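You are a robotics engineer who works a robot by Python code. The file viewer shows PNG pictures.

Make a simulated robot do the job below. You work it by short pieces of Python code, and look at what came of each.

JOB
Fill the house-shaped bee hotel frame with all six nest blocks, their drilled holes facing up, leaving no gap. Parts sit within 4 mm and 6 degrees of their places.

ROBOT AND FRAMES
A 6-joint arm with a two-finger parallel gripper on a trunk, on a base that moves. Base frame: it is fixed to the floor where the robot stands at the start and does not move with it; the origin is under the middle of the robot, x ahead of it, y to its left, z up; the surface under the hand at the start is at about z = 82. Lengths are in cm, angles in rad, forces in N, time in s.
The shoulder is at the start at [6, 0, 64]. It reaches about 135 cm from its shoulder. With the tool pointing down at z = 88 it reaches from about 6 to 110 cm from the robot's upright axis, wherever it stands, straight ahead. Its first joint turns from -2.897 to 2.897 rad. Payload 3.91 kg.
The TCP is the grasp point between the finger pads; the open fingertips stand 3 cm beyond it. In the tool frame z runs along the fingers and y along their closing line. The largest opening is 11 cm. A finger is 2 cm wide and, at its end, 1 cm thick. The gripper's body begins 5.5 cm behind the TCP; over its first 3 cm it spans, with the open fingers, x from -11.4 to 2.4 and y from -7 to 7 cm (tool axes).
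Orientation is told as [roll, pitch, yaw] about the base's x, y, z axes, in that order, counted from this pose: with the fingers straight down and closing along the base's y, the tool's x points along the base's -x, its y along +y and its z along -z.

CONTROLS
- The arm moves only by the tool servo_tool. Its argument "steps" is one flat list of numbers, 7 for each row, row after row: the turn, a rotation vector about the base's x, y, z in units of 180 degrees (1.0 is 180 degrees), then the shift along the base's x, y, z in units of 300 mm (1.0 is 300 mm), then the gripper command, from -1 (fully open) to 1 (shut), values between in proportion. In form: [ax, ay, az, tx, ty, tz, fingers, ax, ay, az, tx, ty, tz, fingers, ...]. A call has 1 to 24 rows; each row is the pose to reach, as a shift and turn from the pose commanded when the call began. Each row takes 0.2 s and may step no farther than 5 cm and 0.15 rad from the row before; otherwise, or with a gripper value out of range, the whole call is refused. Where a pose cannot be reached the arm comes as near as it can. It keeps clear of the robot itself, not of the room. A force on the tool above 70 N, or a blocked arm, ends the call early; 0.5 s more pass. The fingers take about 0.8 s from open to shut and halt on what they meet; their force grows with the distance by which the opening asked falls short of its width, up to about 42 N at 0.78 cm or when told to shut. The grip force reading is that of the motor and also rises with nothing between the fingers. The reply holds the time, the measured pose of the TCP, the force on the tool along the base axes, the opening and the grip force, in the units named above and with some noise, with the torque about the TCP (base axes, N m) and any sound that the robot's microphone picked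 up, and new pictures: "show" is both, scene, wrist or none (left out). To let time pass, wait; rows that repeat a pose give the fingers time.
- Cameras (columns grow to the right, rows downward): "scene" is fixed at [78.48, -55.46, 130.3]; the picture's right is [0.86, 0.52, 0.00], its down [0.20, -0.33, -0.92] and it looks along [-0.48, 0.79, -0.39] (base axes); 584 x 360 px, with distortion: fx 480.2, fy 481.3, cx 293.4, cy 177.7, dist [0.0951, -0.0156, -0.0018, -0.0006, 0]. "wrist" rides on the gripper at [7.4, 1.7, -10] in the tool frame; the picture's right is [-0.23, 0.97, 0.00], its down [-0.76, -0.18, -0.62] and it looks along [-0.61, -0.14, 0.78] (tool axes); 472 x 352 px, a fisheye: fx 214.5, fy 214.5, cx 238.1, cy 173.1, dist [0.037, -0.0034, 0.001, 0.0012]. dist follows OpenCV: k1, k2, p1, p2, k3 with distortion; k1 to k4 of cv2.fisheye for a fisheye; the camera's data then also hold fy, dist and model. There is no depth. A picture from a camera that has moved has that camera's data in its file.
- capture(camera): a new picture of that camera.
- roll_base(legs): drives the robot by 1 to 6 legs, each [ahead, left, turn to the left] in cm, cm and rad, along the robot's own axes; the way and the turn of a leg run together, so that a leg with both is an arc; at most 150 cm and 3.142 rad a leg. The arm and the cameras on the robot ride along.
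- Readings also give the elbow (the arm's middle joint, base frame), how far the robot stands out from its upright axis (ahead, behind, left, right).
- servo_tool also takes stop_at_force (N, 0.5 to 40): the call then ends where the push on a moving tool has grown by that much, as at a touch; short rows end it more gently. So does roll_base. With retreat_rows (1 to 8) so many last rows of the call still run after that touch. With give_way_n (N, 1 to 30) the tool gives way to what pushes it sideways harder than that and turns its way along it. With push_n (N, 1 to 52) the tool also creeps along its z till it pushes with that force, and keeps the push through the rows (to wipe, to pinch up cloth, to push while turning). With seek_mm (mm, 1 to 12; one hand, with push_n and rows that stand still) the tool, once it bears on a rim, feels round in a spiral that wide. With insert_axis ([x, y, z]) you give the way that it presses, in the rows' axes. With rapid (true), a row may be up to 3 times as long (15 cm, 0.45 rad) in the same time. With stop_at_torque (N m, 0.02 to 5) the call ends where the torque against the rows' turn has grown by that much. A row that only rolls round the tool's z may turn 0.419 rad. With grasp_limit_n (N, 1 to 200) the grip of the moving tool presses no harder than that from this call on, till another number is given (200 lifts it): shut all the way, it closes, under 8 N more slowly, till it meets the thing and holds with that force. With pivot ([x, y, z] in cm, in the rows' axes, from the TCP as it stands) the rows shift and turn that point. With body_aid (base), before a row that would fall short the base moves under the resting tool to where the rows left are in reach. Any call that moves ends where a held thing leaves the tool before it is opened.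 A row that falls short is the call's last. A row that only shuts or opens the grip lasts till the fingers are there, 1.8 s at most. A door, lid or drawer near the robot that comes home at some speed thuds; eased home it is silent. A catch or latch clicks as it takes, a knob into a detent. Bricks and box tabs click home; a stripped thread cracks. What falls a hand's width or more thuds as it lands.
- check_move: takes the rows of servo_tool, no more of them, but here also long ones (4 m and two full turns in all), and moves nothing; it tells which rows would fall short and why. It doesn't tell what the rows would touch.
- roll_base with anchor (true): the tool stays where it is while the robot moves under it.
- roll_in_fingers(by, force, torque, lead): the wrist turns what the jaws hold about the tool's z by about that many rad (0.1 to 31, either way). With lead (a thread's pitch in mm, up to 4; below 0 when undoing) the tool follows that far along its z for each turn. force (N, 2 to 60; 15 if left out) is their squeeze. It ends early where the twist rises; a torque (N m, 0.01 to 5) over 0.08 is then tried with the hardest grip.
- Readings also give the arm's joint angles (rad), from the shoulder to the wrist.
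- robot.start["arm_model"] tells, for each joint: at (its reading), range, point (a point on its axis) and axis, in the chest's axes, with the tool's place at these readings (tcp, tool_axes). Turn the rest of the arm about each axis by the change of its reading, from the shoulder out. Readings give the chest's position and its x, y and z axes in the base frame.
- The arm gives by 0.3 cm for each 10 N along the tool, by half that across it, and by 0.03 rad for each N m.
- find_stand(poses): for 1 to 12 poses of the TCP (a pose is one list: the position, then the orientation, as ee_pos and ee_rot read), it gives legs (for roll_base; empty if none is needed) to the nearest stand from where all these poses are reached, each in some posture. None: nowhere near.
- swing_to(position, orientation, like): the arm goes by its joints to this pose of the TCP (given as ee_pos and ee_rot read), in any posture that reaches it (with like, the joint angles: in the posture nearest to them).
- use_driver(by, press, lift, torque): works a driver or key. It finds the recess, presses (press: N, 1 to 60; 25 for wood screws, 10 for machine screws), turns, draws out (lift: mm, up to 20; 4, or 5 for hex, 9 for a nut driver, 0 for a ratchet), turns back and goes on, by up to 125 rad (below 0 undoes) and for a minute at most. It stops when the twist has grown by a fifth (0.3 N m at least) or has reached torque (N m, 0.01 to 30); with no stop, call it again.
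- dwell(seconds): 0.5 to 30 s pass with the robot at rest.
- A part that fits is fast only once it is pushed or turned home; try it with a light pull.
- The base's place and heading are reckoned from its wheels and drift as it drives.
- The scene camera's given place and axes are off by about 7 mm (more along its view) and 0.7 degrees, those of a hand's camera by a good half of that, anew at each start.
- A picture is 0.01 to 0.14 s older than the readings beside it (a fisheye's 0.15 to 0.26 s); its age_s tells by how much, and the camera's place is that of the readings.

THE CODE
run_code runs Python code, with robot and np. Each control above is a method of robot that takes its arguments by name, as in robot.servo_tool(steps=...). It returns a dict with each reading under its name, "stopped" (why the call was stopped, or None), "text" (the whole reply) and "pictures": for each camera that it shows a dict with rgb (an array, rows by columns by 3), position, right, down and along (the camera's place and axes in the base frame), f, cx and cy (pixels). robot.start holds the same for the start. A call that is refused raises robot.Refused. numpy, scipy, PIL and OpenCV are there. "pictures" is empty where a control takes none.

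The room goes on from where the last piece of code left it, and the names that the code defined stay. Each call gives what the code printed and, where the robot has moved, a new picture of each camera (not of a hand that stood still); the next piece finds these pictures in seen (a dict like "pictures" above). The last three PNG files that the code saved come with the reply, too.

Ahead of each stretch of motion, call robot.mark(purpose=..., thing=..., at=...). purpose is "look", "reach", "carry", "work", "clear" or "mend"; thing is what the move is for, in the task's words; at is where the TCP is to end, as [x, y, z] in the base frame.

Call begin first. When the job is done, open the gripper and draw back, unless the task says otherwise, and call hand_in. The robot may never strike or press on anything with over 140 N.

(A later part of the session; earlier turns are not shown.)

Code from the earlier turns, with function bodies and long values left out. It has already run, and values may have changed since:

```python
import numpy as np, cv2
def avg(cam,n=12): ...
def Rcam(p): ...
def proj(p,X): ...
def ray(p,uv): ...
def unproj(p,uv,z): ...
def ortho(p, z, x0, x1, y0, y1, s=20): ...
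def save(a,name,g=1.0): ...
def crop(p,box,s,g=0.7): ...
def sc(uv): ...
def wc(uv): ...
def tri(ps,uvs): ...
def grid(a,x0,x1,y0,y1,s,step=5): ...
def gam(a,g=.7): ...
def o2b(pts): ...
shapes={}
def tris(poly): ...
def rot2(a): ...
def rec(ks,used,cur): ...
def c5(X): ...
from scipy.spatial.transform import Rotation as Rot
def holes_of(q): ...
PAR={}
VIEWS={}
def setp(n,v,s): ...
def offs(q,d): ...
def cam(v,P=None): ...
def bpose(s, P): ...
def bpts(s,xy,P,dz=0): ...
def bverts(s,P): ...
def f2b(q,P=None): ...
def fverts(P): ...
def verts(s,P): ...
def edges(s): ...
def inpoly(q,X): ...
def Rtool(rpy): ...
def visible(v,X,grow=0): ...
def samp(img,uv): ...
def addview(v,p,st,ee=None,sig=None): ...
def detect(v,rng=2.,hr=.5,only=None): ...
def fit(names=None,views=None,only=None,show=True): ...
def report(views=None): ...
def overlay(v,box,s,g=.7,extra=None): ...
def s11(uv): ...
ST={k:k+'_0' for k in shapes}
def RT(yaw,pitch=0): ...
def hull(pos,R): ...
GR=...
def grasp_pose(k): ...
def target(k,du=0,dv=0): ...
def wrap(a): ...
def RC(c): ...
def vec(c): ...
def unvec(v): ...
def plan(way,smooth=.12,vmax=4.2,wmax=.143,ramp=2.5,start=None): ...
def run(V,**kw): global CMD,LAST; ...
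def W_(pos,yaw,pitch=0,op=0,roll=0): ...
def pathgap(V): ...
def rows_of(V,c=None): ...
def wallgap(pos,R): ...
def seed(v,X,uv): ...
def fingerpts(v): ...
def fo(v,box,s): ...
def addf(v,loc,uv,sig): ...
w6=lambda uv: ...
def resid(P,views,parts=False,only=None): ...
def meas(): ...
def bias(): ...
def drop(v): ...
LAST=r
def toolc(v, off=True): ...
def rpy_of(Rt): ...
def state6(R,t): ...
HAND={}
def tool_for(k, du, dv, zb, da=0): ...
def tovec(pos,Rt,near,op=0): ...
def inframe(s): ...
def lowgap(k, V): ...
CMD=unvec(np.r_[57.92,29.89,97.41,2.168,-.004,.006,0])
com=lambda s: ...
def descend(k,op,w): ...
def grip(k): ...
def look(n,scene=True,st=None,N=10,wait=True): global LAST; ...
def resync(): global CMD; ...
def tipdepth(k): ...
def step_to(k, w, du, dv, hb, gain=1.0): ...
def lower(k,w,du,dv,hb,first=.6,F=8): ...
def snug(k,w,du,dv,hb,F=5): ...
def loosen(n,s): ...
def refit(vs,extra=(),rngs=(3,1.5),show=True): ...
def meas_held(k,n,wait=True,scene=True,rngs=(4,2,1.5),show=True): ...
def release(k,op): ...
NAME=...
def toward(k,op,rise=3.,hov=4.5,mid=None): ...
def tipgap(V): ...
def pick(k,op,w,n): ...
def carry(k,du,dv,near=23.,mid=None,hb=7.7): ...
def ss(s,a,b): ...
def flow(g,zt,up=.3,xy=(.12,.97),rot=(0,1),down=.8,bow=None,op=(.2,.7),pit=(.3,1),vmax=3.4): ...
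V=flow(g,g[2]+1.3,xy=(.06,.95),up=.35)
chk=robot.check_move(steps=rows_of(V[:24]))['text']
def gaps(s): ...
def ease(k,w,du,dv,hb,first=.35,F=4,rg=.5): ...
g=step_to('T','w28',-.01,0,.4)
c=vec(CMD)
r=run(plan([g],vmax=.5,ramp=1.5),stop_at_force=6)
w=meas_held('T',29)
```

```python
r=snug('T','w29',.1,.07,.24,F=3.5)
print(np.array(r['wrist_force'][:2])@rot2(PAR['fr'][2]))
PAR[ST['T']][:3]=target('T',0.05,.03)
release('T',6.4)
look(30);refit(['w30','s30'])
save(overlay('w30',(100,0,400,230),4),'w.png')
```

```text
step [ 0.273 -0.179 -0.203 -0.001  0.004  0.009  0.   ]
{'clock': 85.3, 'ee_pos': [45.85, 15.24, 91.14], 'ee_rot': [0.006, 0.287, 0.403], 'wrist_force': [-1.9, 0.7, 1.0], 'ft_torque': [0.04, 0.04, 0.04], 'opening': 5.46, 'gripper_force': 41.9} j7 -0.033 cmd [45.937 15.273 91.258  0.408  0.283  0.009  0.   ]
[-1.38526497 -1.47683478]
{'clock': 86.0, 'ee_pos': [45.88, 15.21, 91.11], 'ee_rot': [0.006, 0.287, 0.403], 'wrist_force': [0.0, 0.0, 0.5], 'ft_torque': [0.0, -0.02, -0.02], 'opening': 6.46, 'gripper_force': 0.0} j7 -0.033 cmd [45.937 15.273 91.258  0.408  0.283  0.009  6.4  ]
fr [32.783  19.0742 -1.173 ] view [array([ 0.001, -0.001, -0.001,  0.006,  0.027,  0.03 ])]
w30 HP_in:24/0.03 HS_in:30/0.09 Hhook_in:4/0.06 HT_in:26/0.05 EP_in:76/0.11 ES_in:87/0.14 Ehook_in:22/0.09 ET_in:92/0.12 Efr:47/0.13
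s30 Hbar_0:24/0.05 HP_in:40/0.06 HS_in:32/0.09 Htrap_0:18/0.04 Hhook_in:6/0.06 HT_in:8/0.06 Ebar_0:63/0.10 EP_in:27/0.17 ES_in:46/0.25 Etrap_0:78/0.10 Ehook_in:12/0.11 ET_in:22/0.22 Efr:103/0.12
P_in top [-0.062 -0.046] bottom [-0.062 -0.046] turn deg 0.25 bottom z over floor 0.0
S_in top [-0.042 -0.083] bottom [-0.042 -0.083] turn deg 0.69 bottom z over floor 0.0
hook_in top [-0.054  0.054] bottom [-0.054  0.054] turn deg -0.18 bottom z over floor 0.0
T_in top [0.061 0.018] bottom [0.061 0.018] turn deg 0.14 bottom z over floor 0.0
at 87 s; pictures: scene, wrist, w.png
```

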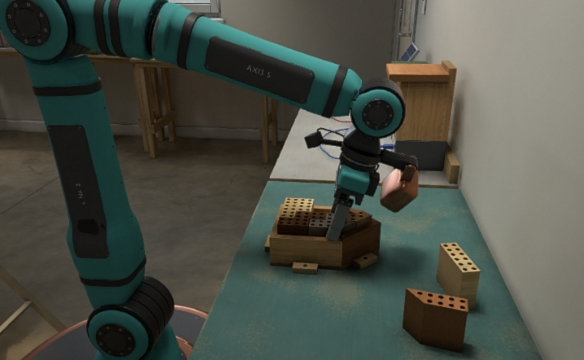

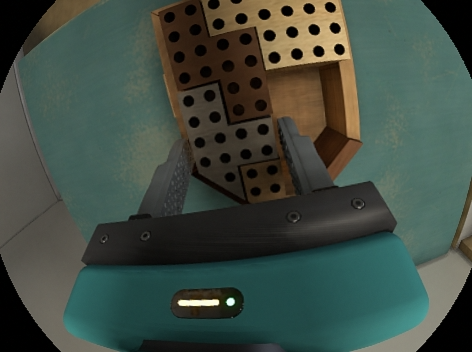

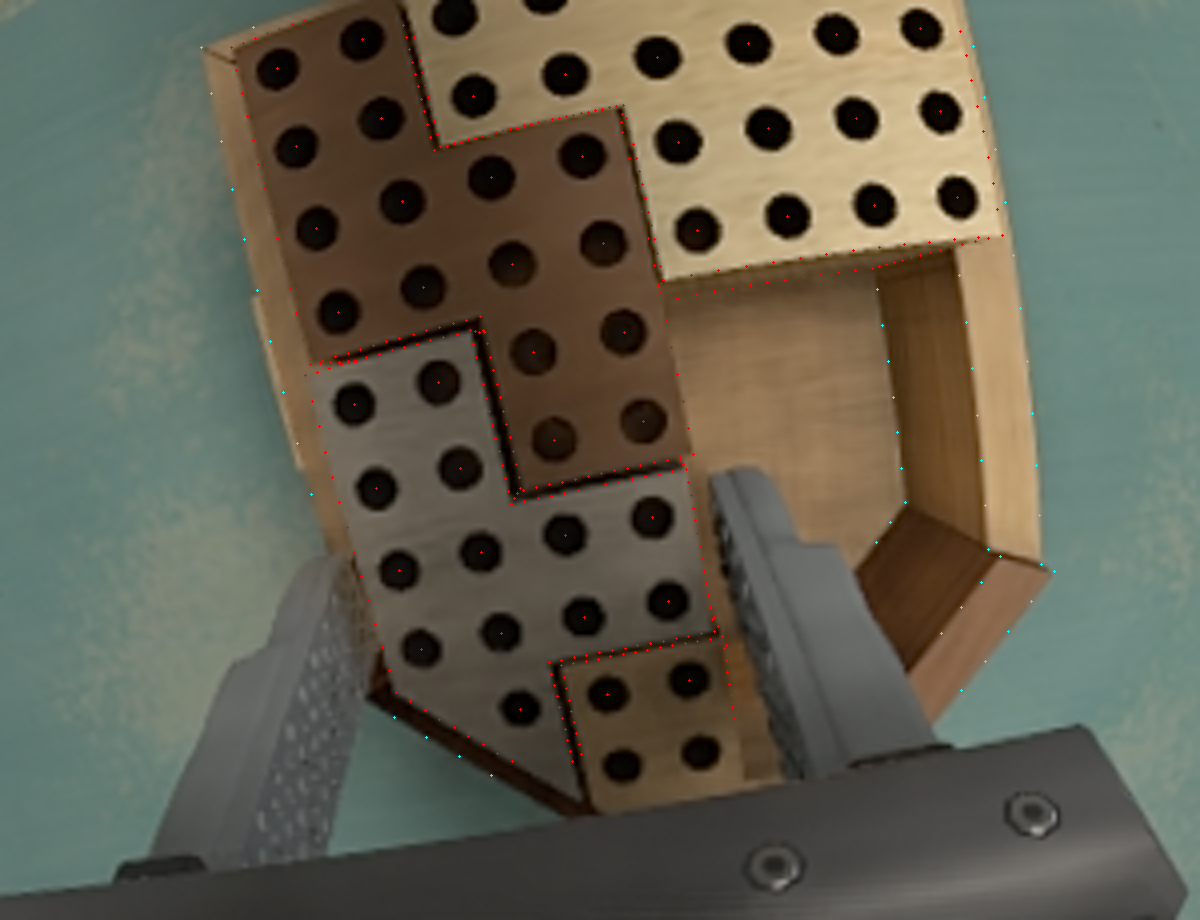

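```python
GR['trap']=((1.733,.5),-180,0,1.8,1)
p,y,pt=grasp_pose('trap');g=W_(p+[0,0,4.4],y,pt,4.8)
c0=vec(CMD);a=c0.copy();a[2]+=1.6;a[:2]+=rot2(PAR['fr'][2])@[0,.1];b=a.copy();b[2]+=1.6;b[3]-=.03
save_CMD=CMD;CMD=unvec(b);V2=flow(g,max(g[2],b[2])+1.5,up=.25,xy=(.02,1.),rot=(0,1),pit=(0,.5),op=(.3,.8),vmax=3.2);CMD=save_CMD
V=np.vstack([[a,b],V2]);print(len(V),tipgap(V[1:]),pathgap(V))
chk=robot.check_move(steps=rows_of(V[2::2] if len(V)%2 else V[1::2]))['text'];print(chk);assert 'every row' in chk and pathgap(V)>1.5
def run(V,split=None,**kw):
    global CMD,LAST
    V=np.array(V);parts=np.array_split(V,int(np.ceil(len(V)/24))) if split is None else np.split(V,[split])
    for part in parts:
        r=robot.servo_tool(steps=rows_of(part),**kw);LAST=r
        if r['stopped']:
            print('STOPPED',r['text']);return r
        CMD=unvec(part[-1])
    print({k:r[k] for k in('clock','ee_pos','ee_rot','wrist_force','ft_torque','opening','gripper_force')},'j7',r['joint angles'][-1],'cmd',vec(CMD).round(3));return r
r=run(V[:2]);assert not r['stopped']
robot.mark(purpose='reach',thing=NAME['trap'],at=[float(x) for x in p])
r=run(V[2:]);look(31);refit(['w31','s31'])
save(overlay('w31',(0,0,472,230),3),'w.png');save(overlay('s31',(240,100,560,360),4),'s.png')
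```

```text
26 2.5062329152415543 4.409137303498397
every row is in reach
{'clock': 87.5, 'ee_pos': [46.08, 15.4, 94.5], 'ee_rot': [0.007, 0.29, 0.376], 'wrist_force': [0.4, 0.4, 0.0], 'ft_torque': [0.03, -0.01, 0.02], 'opening': 6.46, 'gripper_force': 0.1} j7 -0.01 cmd [46.029 15.312 94.458  0.378  0.283  0.009  6.4  ]
{'clock': 92.7, 'ee_pos': [67.32, 2.75, 94.39], 'ee_rot': [-0.001, 0.002, -2.936], 'wrist_force': [-0.7, -0.2, 0.1], 'ft_torque': [-0.01, -0.02, 0.01], 'opening': 4.83, 'gripper_force': 0.1} j7 2.981 cmd [67.44   2.787 94.419 -2.933  0.     0.     4.8  ]
fr [32.7614 19.0851 -1.1719] view [array([-0.001,  0.001,  0.002,  0.036, -0.08 , -0.172])]
w31 Hbar_0:24/0.04 Htrap_0:18/0.06 Ebar_0:100/0.06 Etrap_0:71/0.09 Efr:9/0.12
s31 Hbar_0:6/0.06 HP_in:40/0.06 HS_in:32/0.08 Htrap_0:6/0.08 HT_in:16/0.05 Ebar_0:30/0.07 EP_in:28/0.14 ES_in:44/0.28 Etrap_0:54/0.09 ET_in:21/0.22 Efr:85/0.17
P_in top [-0.044 -0.033] bottom [-0.044 -0.033] turn deg 0.19 bottom z over floor 0.0
S_in top [-0.01  -0.072] bottom [-0.01  -0.072] turn deg 0.53 bottom z over floor 0.0
hook_in top [-0.02   0.062] bottom [-0.02   0.062] turn deg -0.25 bottom z over floor 0.0
T_in top [0.106 0.028] bottom [0.106 0.028] turn deg 0.07 bottom z over floor 0.0
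at 93 s; pictures: scene, wrist, w.png, s.png
```

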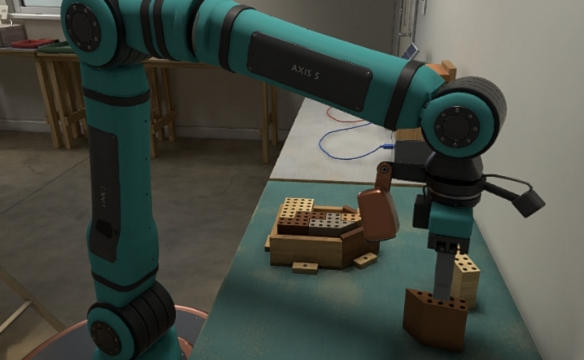

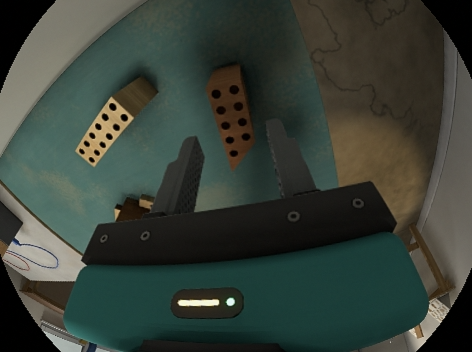

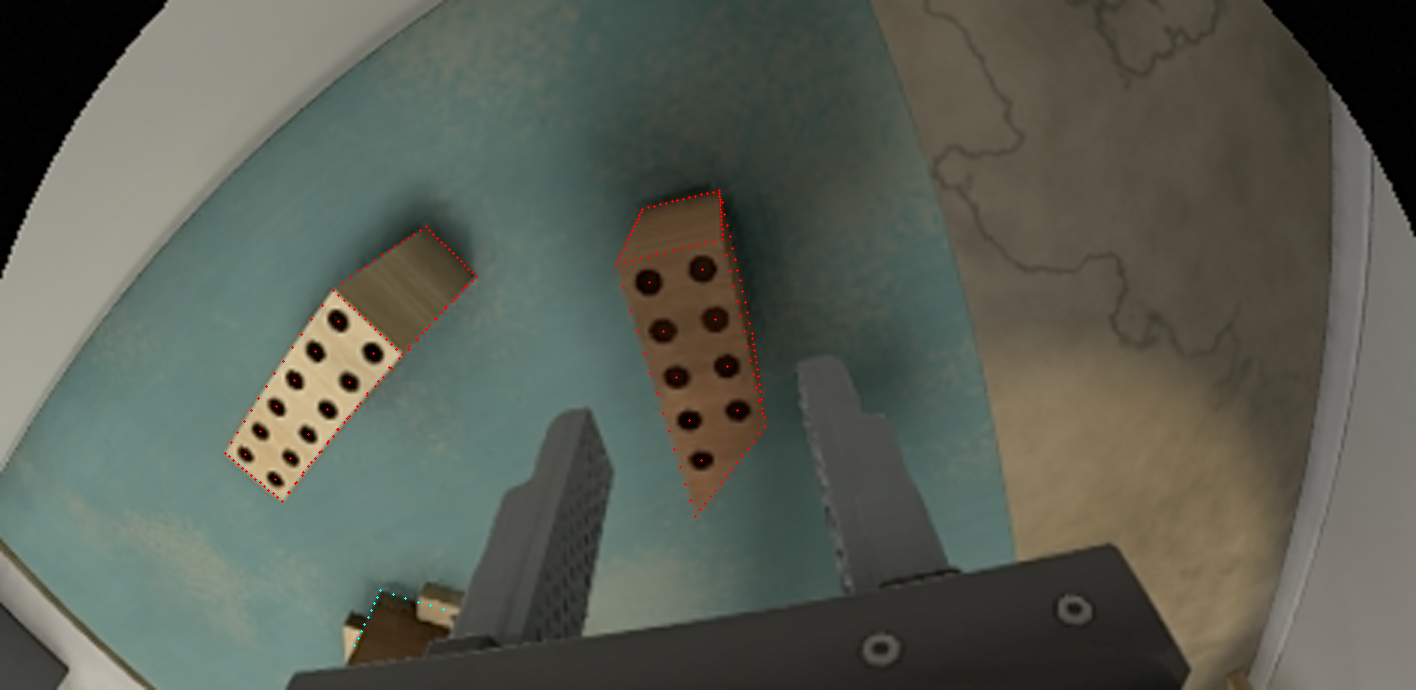

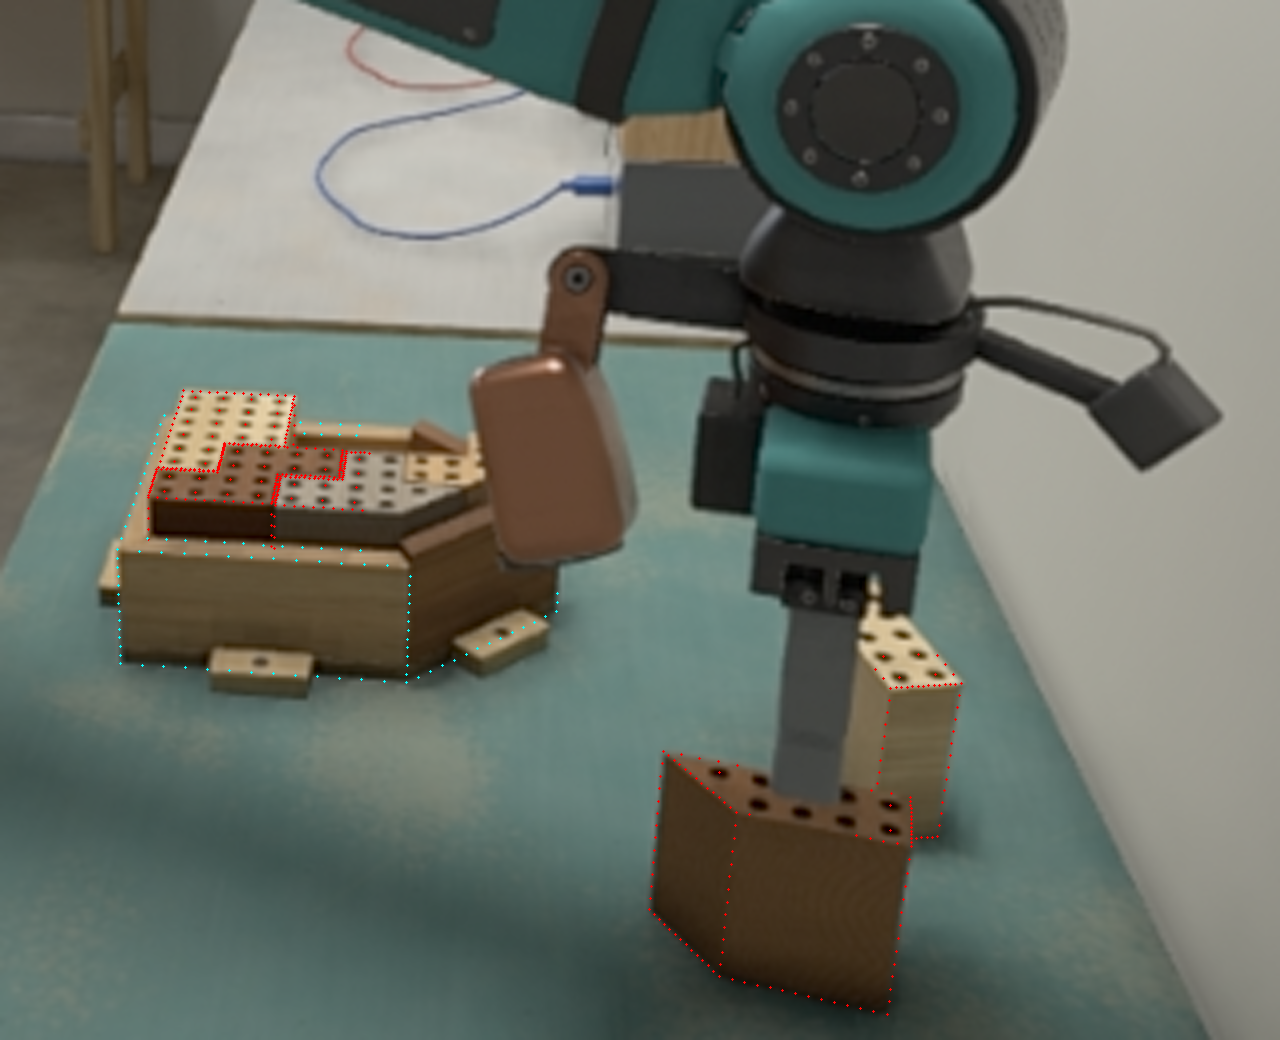

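```python
w=pick('trap',4.8,'w31',32)
R,t=HAND['trap'];print('tip in block cells',((np.array([0,0,3.])-t)@R)/[PAR['c'][0],PAR['c'][0],1])
save(overlay(w,(100,20,400,230),4),'w.png')
```

```text
step [ 0.009 -0.009 -4.403  0.001 -0.002  0.     0.   ]
{'clock': 94.5, 'ee_pos': [67.38, 2.64, 89.88], 'ee_rot': [-0.001, 0.004, -2.934], 'wrist_force': [-0.3, -0.1, 0.0], 'ft_torque': [0.0, 0.01, -0.03], 'opening': 4.83, 'gripper_force': 0.1} j7 2.978 cmd [67.448  2.778 90.016 -2.932 -0.002  0.     4.8  ]
{'clock': 95.3, 'ee_pos': [67.34, 2.64, 89.93], 'ee_rot': [-0.001, 0.002, -2.934], 'wrist_force': [0.5, -0.3, -0.3], 'ft_torque': [0.0, 0.03, 0.0], 'opening': 2.62, 'gripper_force': 42.5} j7 2.978 cmd [67.448  2.778 90.016 -2.932 -0.002  0.     0.   ]
trap_h32 [62.9697  0.3089  0.2093 88.813   0.0023  0.0005] tips [1.8  1.81] force [0.07, 0.04, 0.16]
{'clock': 96.3, 'ee_pos': [67.52, 2.82, 91.2], 'ee_rot': [-0.001, 0.002, -2.934], 'wrist_force': [0.9, -0.2, -0.6], 'ft_torque': [0.03, -0.03, -0.01], 'opening': 2.62, 'gripper_force': 42.1} j7 2.978 cmd [67.448  2.778 91.216 -2.932 -0.002  0.     0.   ]
in-hand change [ 0.01   0.003 -0.011] [-0.0018  0.0013  0.0001]
trap_h33 [63.0114  0.4448  0.2092 90.0067  0.0028 -0.0016] tips [1.82 1.82] force [0.07, 0.13, -0.54]
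tip in block cells [ 1.76018173  0.49638025 -1.81959709]
at 97 s; pictures: scene, wrist, w.png
```

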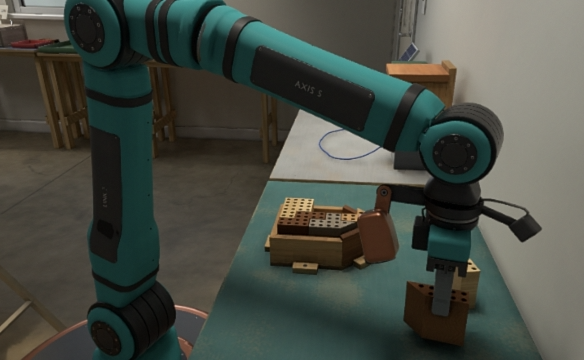

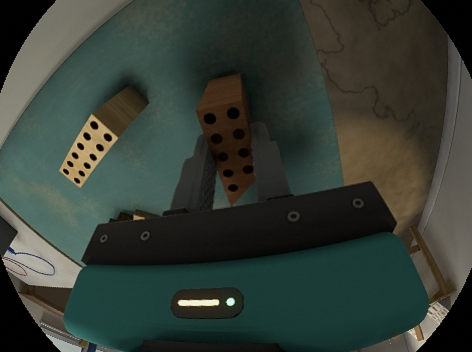

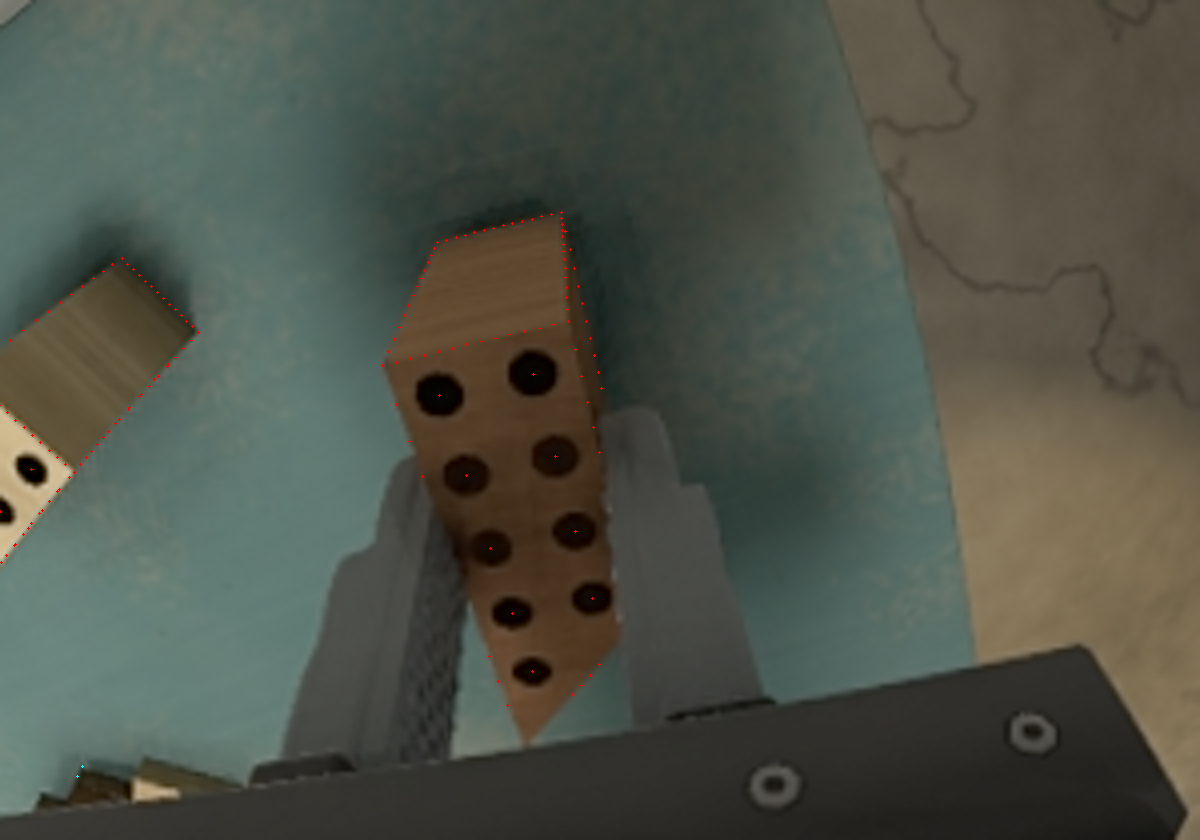

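```python
g=tovec(*tool_for('trap',.2,.1,PAR['zf'][0]+7.7),np.radians(23))
V=flow(g,g[2]+1.3,xy=(.1,.95),up=.3);print(len(V),pathgap(V),lowgap('trap',V));assert pathgap(V)>1.5 and lowgap('trap',V)>.45
chk=robot.check_move(steps=rows_of(V[:24]))['text'];print(chk);assert 'every row' in chk
if len(V)==25: V=np.delete(V,23,0)
print(np.abs(np.diff(V[:,3])).max())
if np.abs(np.diff(V[:,3])).max()>.149: V=flow(g,g[2]+1.3,xy=(.1,.95),up=.3)
r=run(V);assert not r['stopped']
w=meas_held('trap',34);inframe(ST['trap']);gaps(ST['trap'])
save(overlay(w,(100,0,400,230),4),'w.png');save(overlay('s34',(240,130,420,290),7),'s.png')
```

```text
24 3.853470340741069 0.6898757729606615
every row is in reach
0.14657537133563725
{'clock': 102.0, 'ee_pos': [41.73, 21.24, 98.64], 'ee_rot': [0.0, 0.007, 0.394], 'wrist_force': [-0.4, 0.5, -1.4], 'ft_torque': [0.0, -0.01, 0.0], 'opening': 2.62, 'gripper_force': 41.8} j7 0.143 cmd [41.849 21.188 98.635  0.399 -0.     0.     0.   ]
fr [32.7694 19.0848 -1.1726] view [array([-0.   , -0.   , -0.   ,  0.039, -0.108,  0.017])]
w34 HP_in:40/0.03 HS_in:32/0.05 Htrap_h34:14/0.17 HT_in:24/0.03 EP_in:70/0.08 ES_in:62/0.20 Etrap_h34:41/0.14 Ehook_in:5/0.19 ET_in:63/0.10 Efr:51/0.27
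s34 Hbar_0:24/0.05 HP_in:40/0.07 HS_in:32/0.06 Htrap_h34:6/0.12 Hhook_in:12/0.06 HT_in:26/0.06 Ebar_0:77/0.09 EP_in:29/0.39 ES_in:43/0.31 Etrap_h34:53/0.21 Ehook_in:23/0.19 ET_in:40/0.32 Efr:137/0.13
P_in top [-0.051 -0.037] bottom [-0.051 -0.037] turn deg 0.1 bottom z over floor 0.0
S_in top [-0.025 -0.078] bottom [-0.025 -0.078] turn deg 0.59 bottom z over floor 0.0
hook_in top [-0.048  0.056] bottom [-0.048  0.056] turn deg -0.12 bottom z over floor 0.0
T_in top [0.09  0.028] bottom [0.09  0.028] turn deg 0.08 bottom z over floor 0.0
in-hand change [-0.006 -0.011 -0.052] [-0.0411 -0.0007 -0.0002]
trap_h34 [45.7671 24.3678 -2.7483 97.5108  0.0329  0.0228] tips [1.81 1.81] force [-0.02, -0.13, -0.46]
trap_h34 top [ 0.146 -0.014] bottom [-0.128 -0.071] turn deg -0.28 bottom z over floor 7.75
{'P': (0.036, [0.9, 2.0]), 'S': (2.948, [0.9, 2.9]), 'hook': (0.325, [0.9, 4.9]), 'T': (3.088, [0.9, 4.0]), 'frame': (-0.041, [-0.0, 2.0])}
at 103 s; pictures: scene, wrist, w.png, s.png
```

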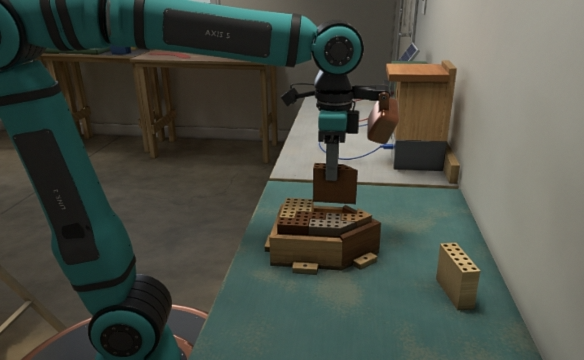

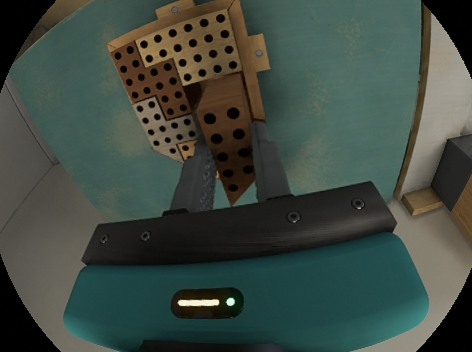

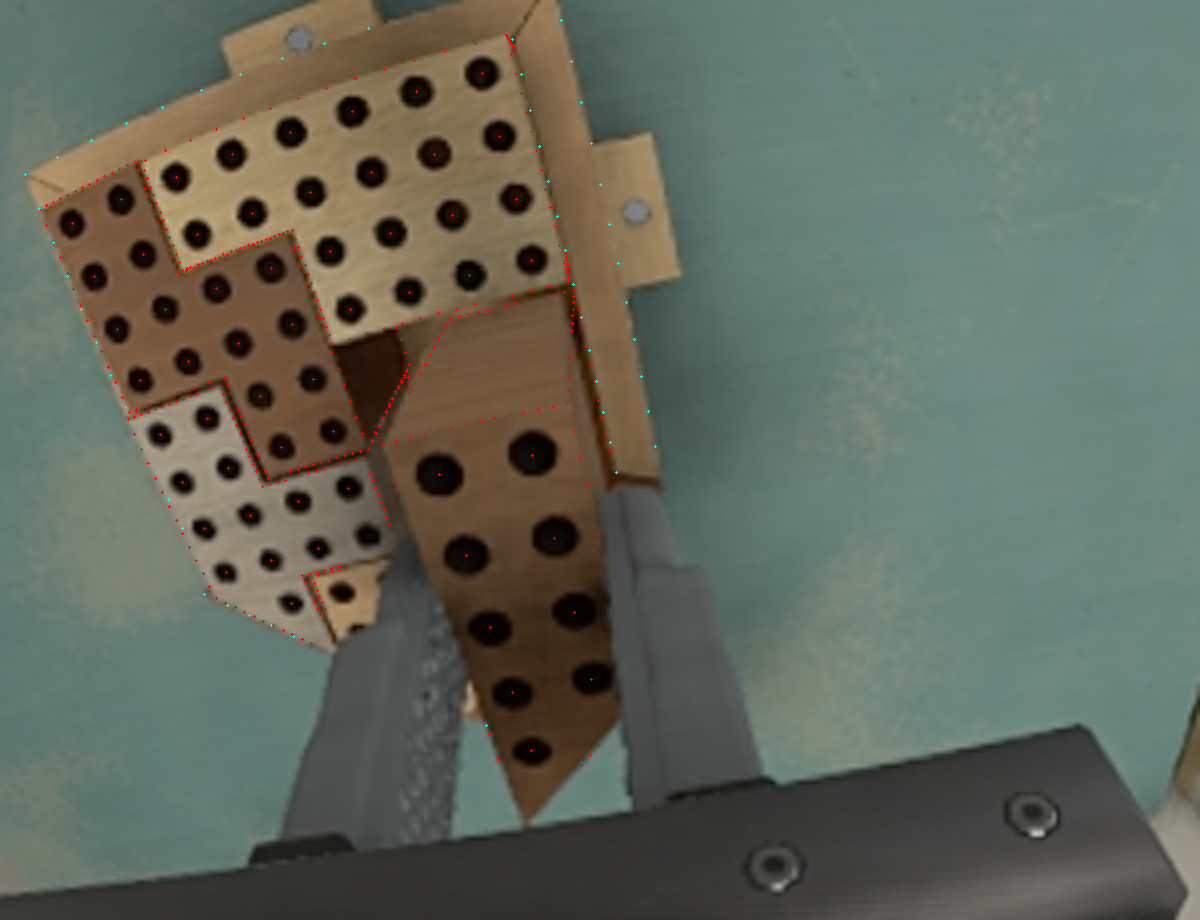

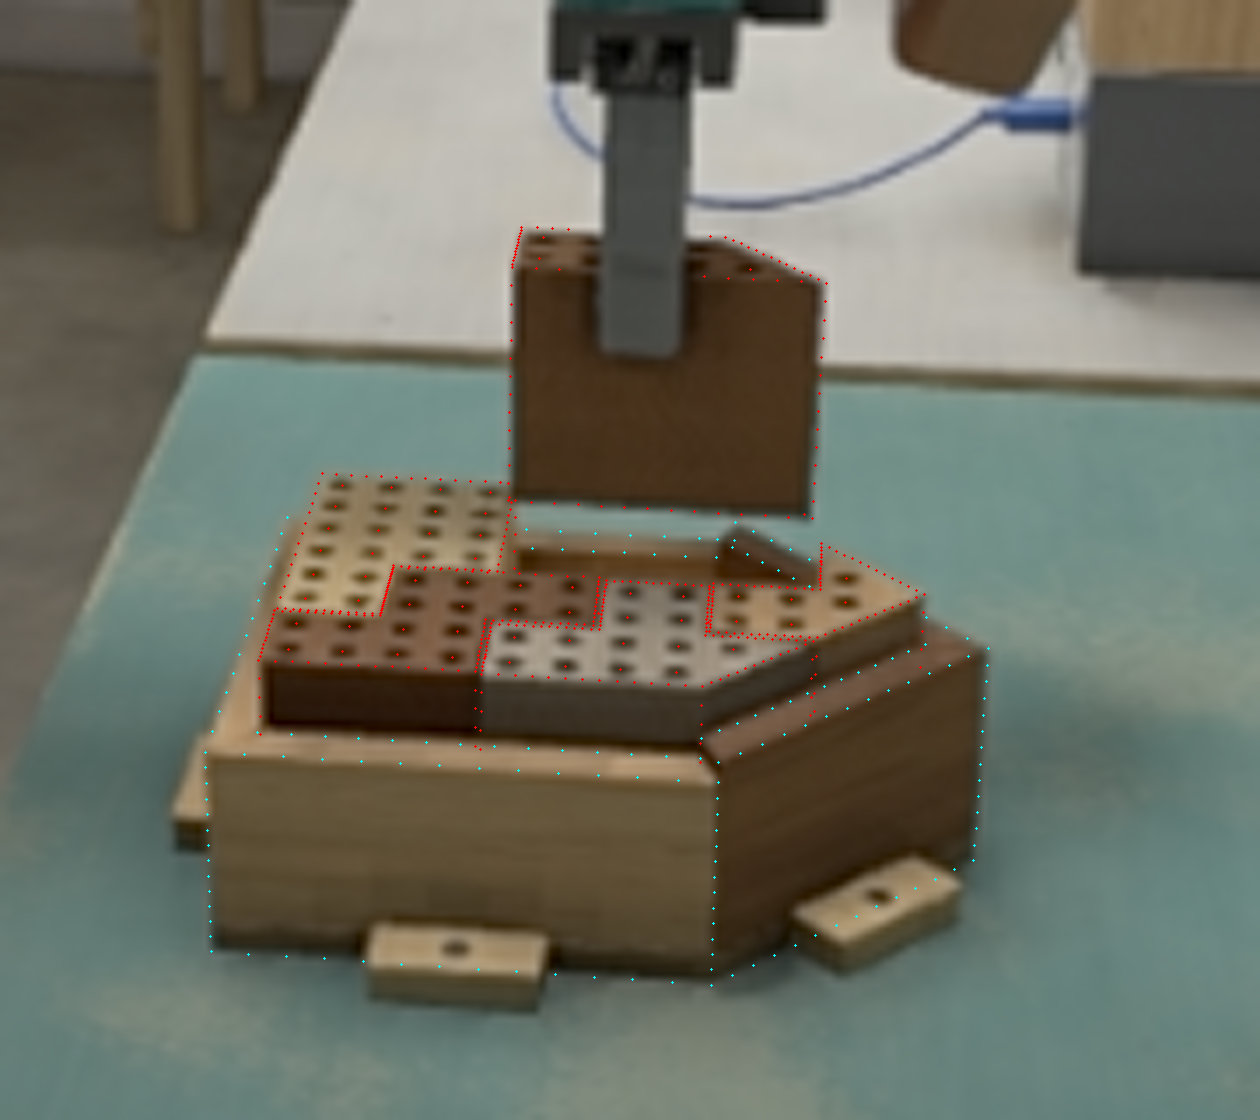

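```python
i3,u3=VIEWS['w33']['H']['trap_h33'];i4,u4=VIEWS['w34']['H']['trap_h34'];print([(u4[list(i4).index(i)]-u3[list(i3).index(i)]).round(2).tolist() for i in i4 if i in i3])
tp,tR=toolc('w33');R,t=bpose('trap_h33',PAR);HAND['trap']=(tR.T@R,tR.T@(t-tp))
def settle_held(k,w,vs):
    s=ST[k]
    for g in(1.2,1.2):
        tp,tR=toolc(w);setp(s,state6(tR@HAND[k][0],tp+tR@HAND[k][1]),np.array([.1,.1,.01,.1,.004,.004]));refit(vs,[s],(g,),False)
    tp,tR=toolc(w);R,t=bpose(s,PAR);new=(tR.T@R,tR.T@(t-tp));print('in-hand change',(new[1]-HAND[k][1]).round(3),Rot.from_matrix(new[0]@HAND[k][0].T).as_rotvec().round(4));HAND[k]=new;report(vs)
    for t in ST.values():
        if '_in' in t: inframe(t)
    inframe(s);gaps(s)
settle_held('trap','w34',['w34','s34'])
def meas_held(k,n,wait=True,show=True):
    s='%s_h%s'%(k,n);prev=ST[k];ST[k]=s;setp(s,np.zeros(6),1);look(n,wait=wait);w='w%s'%n;vs=[w,'s%s'%n]
    if k not in HAND:
        R,t=bpose(prev,PAR);setp(s,state6(R,t),np.array([.3,.3,.03,.1,.01,.01]))
        for g in(3,1.5):
            for v in vs: detect(v,g,.6)
            fit([s,'v_'+w],vs,show=False)
        tp,tR=toolc(w);R,t=bpose(s,PAR);HAND[k]=(tR.T@R,tR.T@(t-tp));report([w]);print('tips',tipdepth(k).round(2));return w
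    tp,tR=toolc(w);setp(s,state6(tR@HAND[k][0],tp+tR@HAND[k][1]),1);oth=[t for t in ST.values() if t!=s]+['fr']
    for g in(4,2):
        detect(w,g,.6,only=oth);fit(['v_'+w],[w],only=oth,show=False)
    settle_held(k,w,vs);print('tips',tipdepth(k).round(2),'force',LAST.get('mean force'));return w
save(overlay('w34',(100,0,400,230),4),'w.png')
```

```text
[[-0.25, -0.08], [0.01, 0.21], [1.66, 0.1], [0.04, 0.08], [0.17, -0.04], [0.02, 0.02], [0.02, -0.01]]
in-hand change [-0.005 -0.006  0.004] [-0.0019 -0.0004  0.0001]
w34 HP_in:40/0.03 HS_in:32/0.04 Htrap_h34:14/0.06 HT_in:24/0.03 EP_in:71/0.08 ES_in:70/0.15 Etrap_h34:52/0.06 Ehook_in:5/0.18 ET_in:61/0.09 Efr:50/0.26
s34 Hbar_0:24/0.05 HP_in:40/0.07 HS_in:32/0.06 Htrap_h34:6/0.07 Hhook_in:12/0.07 HT_in:26/0.05 Ebar_0:80/0.09 EP_in:28/0.34 ES_in:44/0.28 Etrap_h34:53/0.21 Ehook_in:28/0.16 ET_in:39/0.31 Efr:139/0.13
P_in top [-0.048 -0.038] bottom [-0.048 -0.038] turn deg 0.11 bottom z over floor 0.0
S_in top [-0.019 -0.078] bottom [-0.019 -0.078] turn deg 0.62 bottom z over floor 0.0
hook_in top [-0.047  0.056] bottom [-0.047  0.056] turn deg -0.02 bottom z over floor 0.0
T_in top [0.093 0.029] bottom [0.093 0.029] turn deg 0.1 bottom z over floor 0.0
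trap_h34 top [ 0.144 -0.019] bottom [ 0.141 -0.079] turn deg -0.27 bottom z over floor 7.75
{'P': (0.03, [1.0, 2.0]), 'S': (2.682, [1.0, 2.9]), 'hook': (0.269, [1.0, 4.9]), 'T': (2.821, [1.0, 4.0]), 'frame': (0.228, [0.1, 2.0])}
at 103 s; pictures: w.png
```

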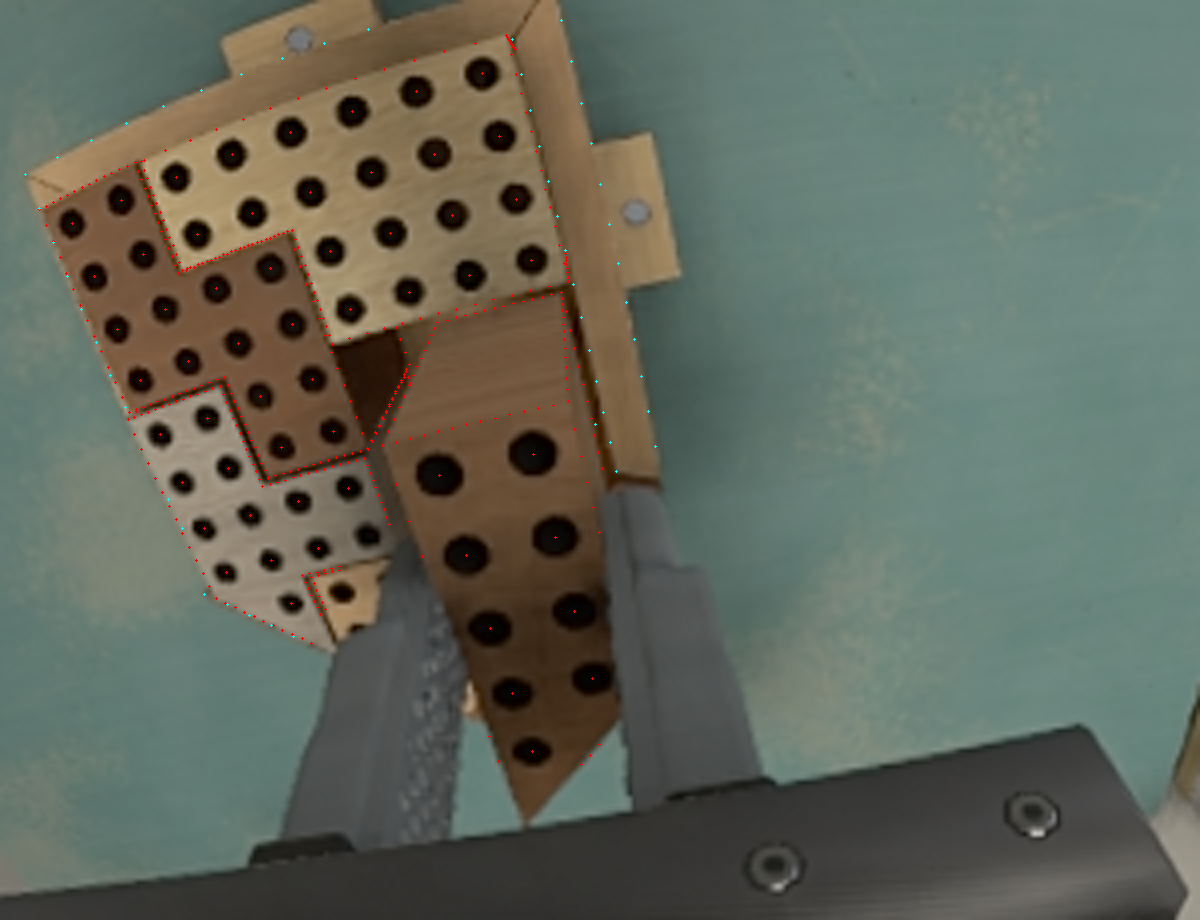

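```python
ease('trap','w34',.16,.05,5.95)
w=meas_held('trap',35)
save(overlay(w,(100,0,400,230),4),'w.png')
```

```text
step [ 0.06   0.008 -1.804  0.005 -0.009 -0.     0.   ]
{'clock': 104.0, 'ee_pos': [41.84, 21.26, 96.87], 'ee_rot': [0.003, -0.001, 0.4], 'wrist_force': [0.9, -0.1, -1.0], 'ft_torque': [0.01, 0.01, 0.0], 'opening': 2.62, 'gripper_force': 41.9} j7 0.136 cmd [41.909 21.196 96.832  0.404 -0.004  0.     0.   ]
in-hand change [-0.002 -0.004  0.009] [0.0008 0.0003 0.0006]
w35 HP_in:40/0.03 HS_in:32/0.03 HT_in:24/0.03 Htrap_h35:14/0.07 EP_in:76/0.08 ES_in:73/0.10 Ehook_in:9/0.14 ET_in:76/0.11 Efr:35/0.19 Etrap_h35:38/0.11
s35 Hbar_0:24/0.05 HP_in:40/0.07 HS_in:32/0.07 Htrap_h35:6/0.13 Hhook_in:12/0.06 HT_in:26/0.06 Ebar_0:80/0.09 EP_in:26/0.24 ES_in:44/0.26 Etrap_h35:47/0.18 Ehook_in:27/0.19 ET_in:37/0.32 Efr:118/0.15
P_in top [-0.062 -0.036] bottom [-0.062 -0.036] turn deg 0.05 bottom z over floor 0.0
S_in top [-0.033 -0.083] bottom [-0.033 -0.083] turn deg 0.56 bottom z over floor 0.0
hook_in top [-0.049  0.051] bottom [-0.049  0.051] turn deg -0.12 bottom z over floor 0.0
T_in top [0.082 0.02 ] bottom [0.082 0.02 ] turn deg -0.03 bottom z over floor 0.0
trap_h35 top [0.062 0.038] bottom [0.05  0.032] turn deg 0.11 bottom z over floor 5.86
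{'P': (0.143, [0.0, 2.0]), 'S': (2.755, [1.0, 2.9]), 'hook': (0.154, [1.0, 5.0]), 'T': (2.912, [1.0, 3.0]), 'frame': (0.107, [1.0, 5.0])}
tips [1.81 1.81] force [0.0, -0.12, -0.4]
at 105 s; pictures: scene, wrist, w.png
```

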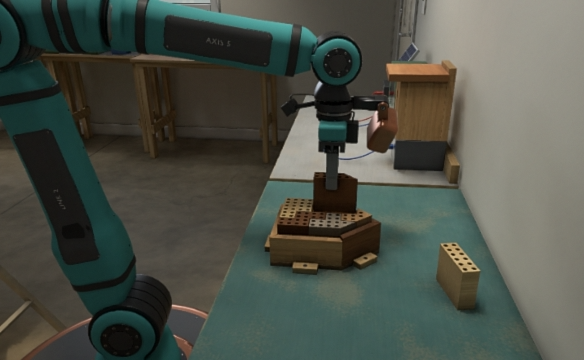

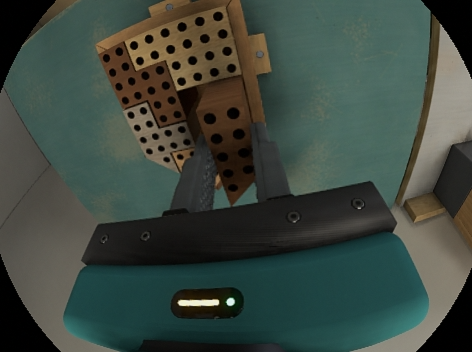

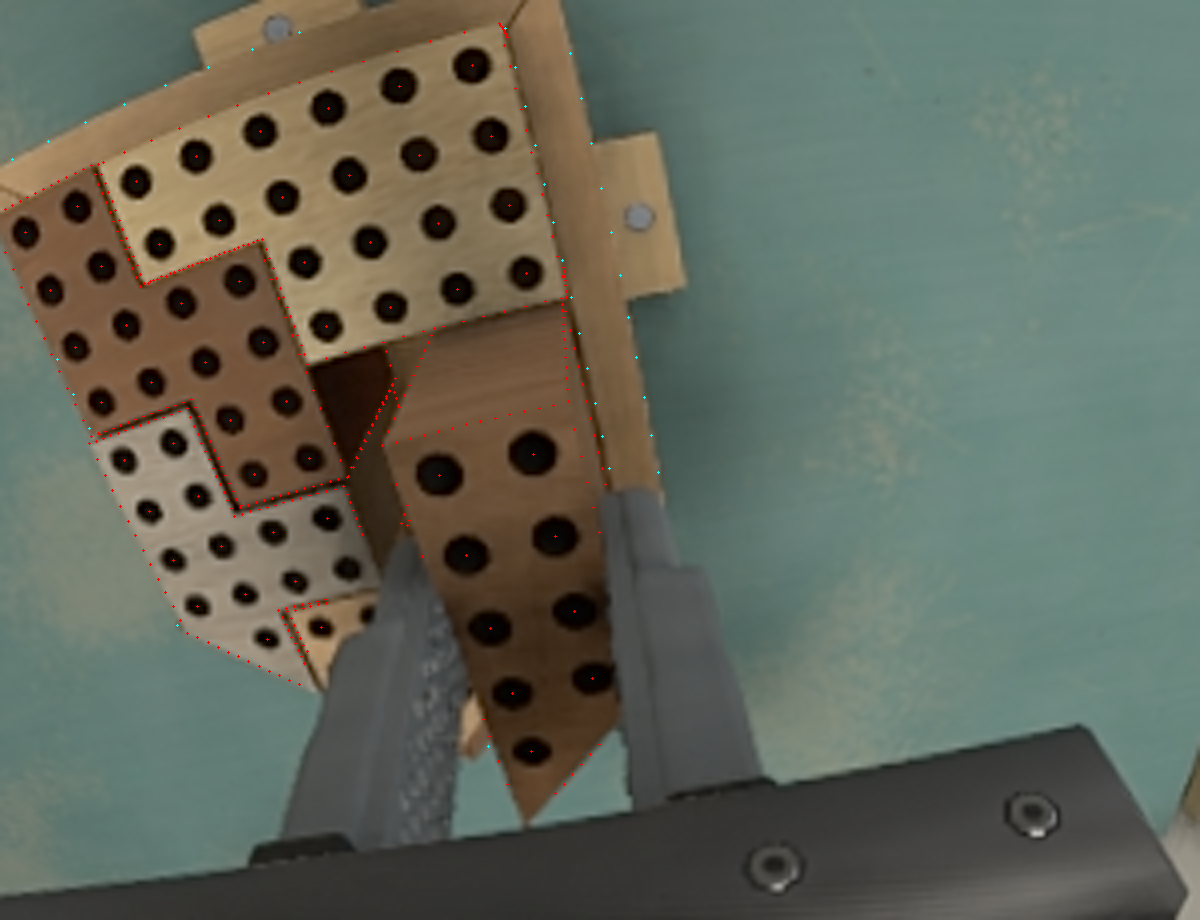

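```python
ease('trap','w35',.14,.02,.3,first=.3,F=6,rg=.2)
w=meas_held('trap',36)
save(overlay(w,(100,0,400,230),4),'w.png')
```

```text
step [ 0.012 -0.077 -5.555 -0.002 -0.001 -0.002  0.   ]
{'clock': 107.6, 'ee_pos': [41.73, 21.13, 91.27], 'ee_rot': [0.001, 0.0, 0.4], 'wrist_force': [0.1, 0.2, 0.0], 'ft_torque': [0.04, 0.01, 0.01], 'opening': 2.62, 'gripper_force': 41.6} j7 0.133 cmd [41.921 21.119 91.276  0.402 -0.005 -0.     0.   ]
in-hand change [ 0.004 -0.005 -0.018] [ 0.0002 -0.0016  0.001 ]
w36 HP_in:40/0.03 HS_in:32/0.04 HT_in:24/0.04 Htrap_h36:14/0.07 EP_in:85/0.11 ES_in:88/0.16 Ehook_in:6/0.20 ET_in:71/0.10 Efr:21/0.10 Etrap_h36:27/0.09
s36 Hbar_0:24/0.05 HP_in:40/0.06 HS_in:32/0.07 Htrap_h36:6/0.07 Hhook_in:12/0.10 HT_in:26/0.07 Ebar_0:80/0.08 EP_in:26/0.22 ES_in:45/0.24 Etrap_h36:22/0.23 Ehook_in:27/0.18 ET_in:38/0.30 Efr:117/0.15
P_in top [-0.049 -0.041] bottom [-0.049 -0.041] turn deg 0.08 bottom z over floor 0.0
S_in top [-0.023 -0.083] bottom [-0.023 -0.083] turn deg 0.6 bottom z over floor 0.0
hook_in top [-0.036  0.046] bottom [-0.036  0.046] turn deg 0.06 bottom z over floor 0.0
T_in top [0.084 0.013] bottom [0.084 0.013] turn deg 0.03 bottom z over floor 0.0
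trap_h36 top [ 0.271 -0.012] bottom [ 0.254 -0.013] turn deg 0.09 bottom z over floor 0.38
{'P': (0.106, [0.1, 2.0]), 'S': (2.559, [1.1, 2.9]), 'hook': (0.18, [1.1, 5.0]), 'T': (2.711, [1.1, 3.0]), 'frame': (0.286, [1.1, 5.0])}
tips [1.81 1.82] force [0.0, 0.26, -0.44]
at 108 s; pictures: scene, wrist, w.png
```

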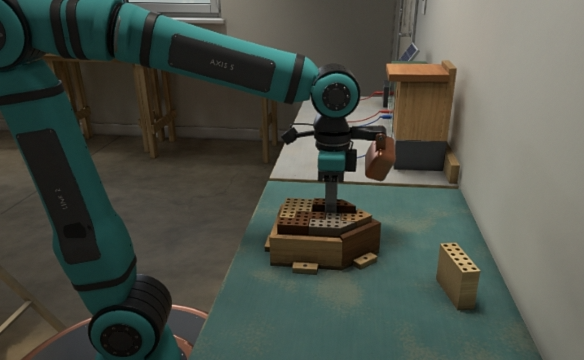

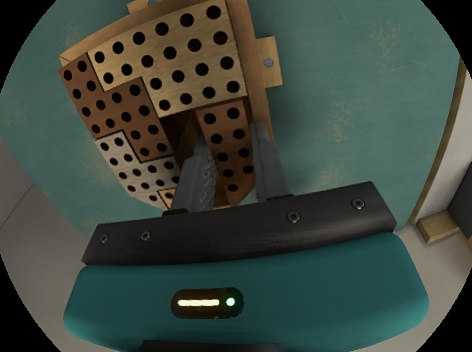

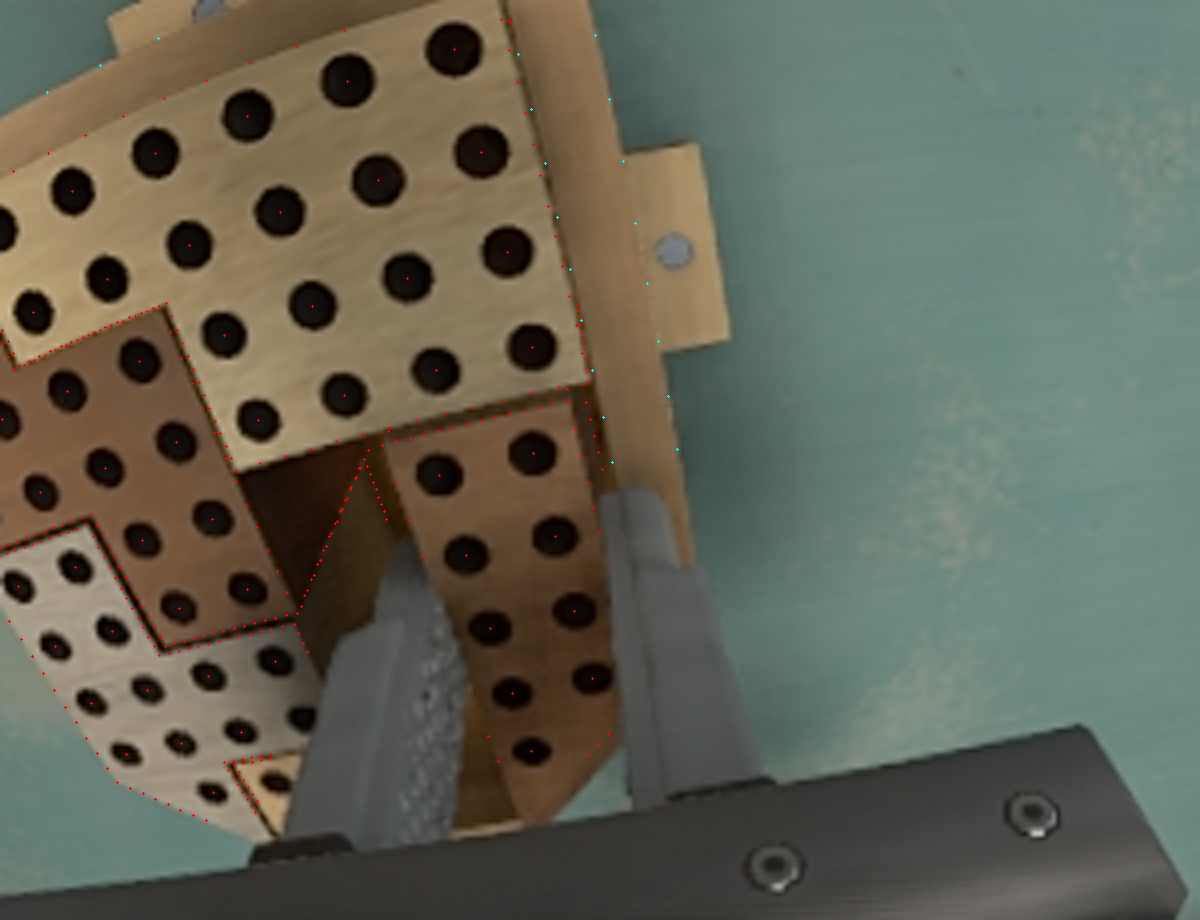

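```python
r=snug('trap','w36',-.2,-.03,.15,F=3.5)
w=meas_held('trap',37);print(np.array(LAST['mean force'][:2])@rot2(PAR['fr'][2]))
```

```text
step [-0.201  0.43  -0.232 -0.002 -0.    -0.002  0.   ]
{'clock': 108.9, 'ee_pos': [41.79, 21.56, 90.99], 'ee_rot': [-0.002, 0.0, 0.399], 'wrist_force': [-0.3, -3.4, 0.2], 'ft_torque': [-0.08, 0.01, -0.03], 'opening': 2.62, 'gripper_force': 42.1} j7 0.145 cmd [41.72  21.549 91.045  0.4   -0.005 -0.003  0.   ]
in-hand change [-0.006 -0.004  0.006] [ 0.0003 -0.0015  0.0001]
w37 HP_in:40/0.04 HS_in:32/0.03 HT_in:24/0.03 Htrap_h37:14/0.08 EP_in:83/0.08 ES_in:92/0.14 Ehook_in:9/0.14 ET_in:78/0.08 Efr:26/0.19 Etrap_h37:24/0.10
s37 Hbar_0:24/0.05 HP_in:40/0.07 HS_in:32/0.06 Htrap_h37:6/0.12 Hhook_in:12/0.07 HT_in:26/0.08 Ebar_0:79/0.09 EP_in:26/0.29 ES_in:43/0.24 Etrap_h37:21/0.16 Ehook_in:25/0.16 ET_in:38/0.30 Efr:118/0.14
P_in top [-0.041 -0.04 ] bottom [-0.041 -0.04 ] turn deg 0.06 bottom z over floor 0.0
S_in top [-0.017 -0.084] bottom [-0.017 -0.084] turn deg 0.61 bottom z over floor 0.0
hook_in top [-0.027  0.051] bottom [-0.027  0.051] turn deg 0.03 bottom z over floor 0.0
T_in top [0.098 0.014] bottom [0.098 0.014] turn deg -0.08 bottom z over floor 0.0
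trap_h37 top [-0.04   0.073] bottom [-0.042  0.076] turn deg -0.31 bottom z over floor 0.16
{'P': (0.185, [1.0, 2.0]), 'S': (2.867, [1.0, 3.0]), 'hook': (0.156, [1.0, 5.0]), 'T': (3.013, [1.0, 4.0]), 'frame': (0.023, [0.0, 4.0])}
tips [1.8  1.81] force [-0.25, -2.67, 0.77]
[ 2.35538472 -1.28201514]
at 109 s; pictures: scene, wrist
```

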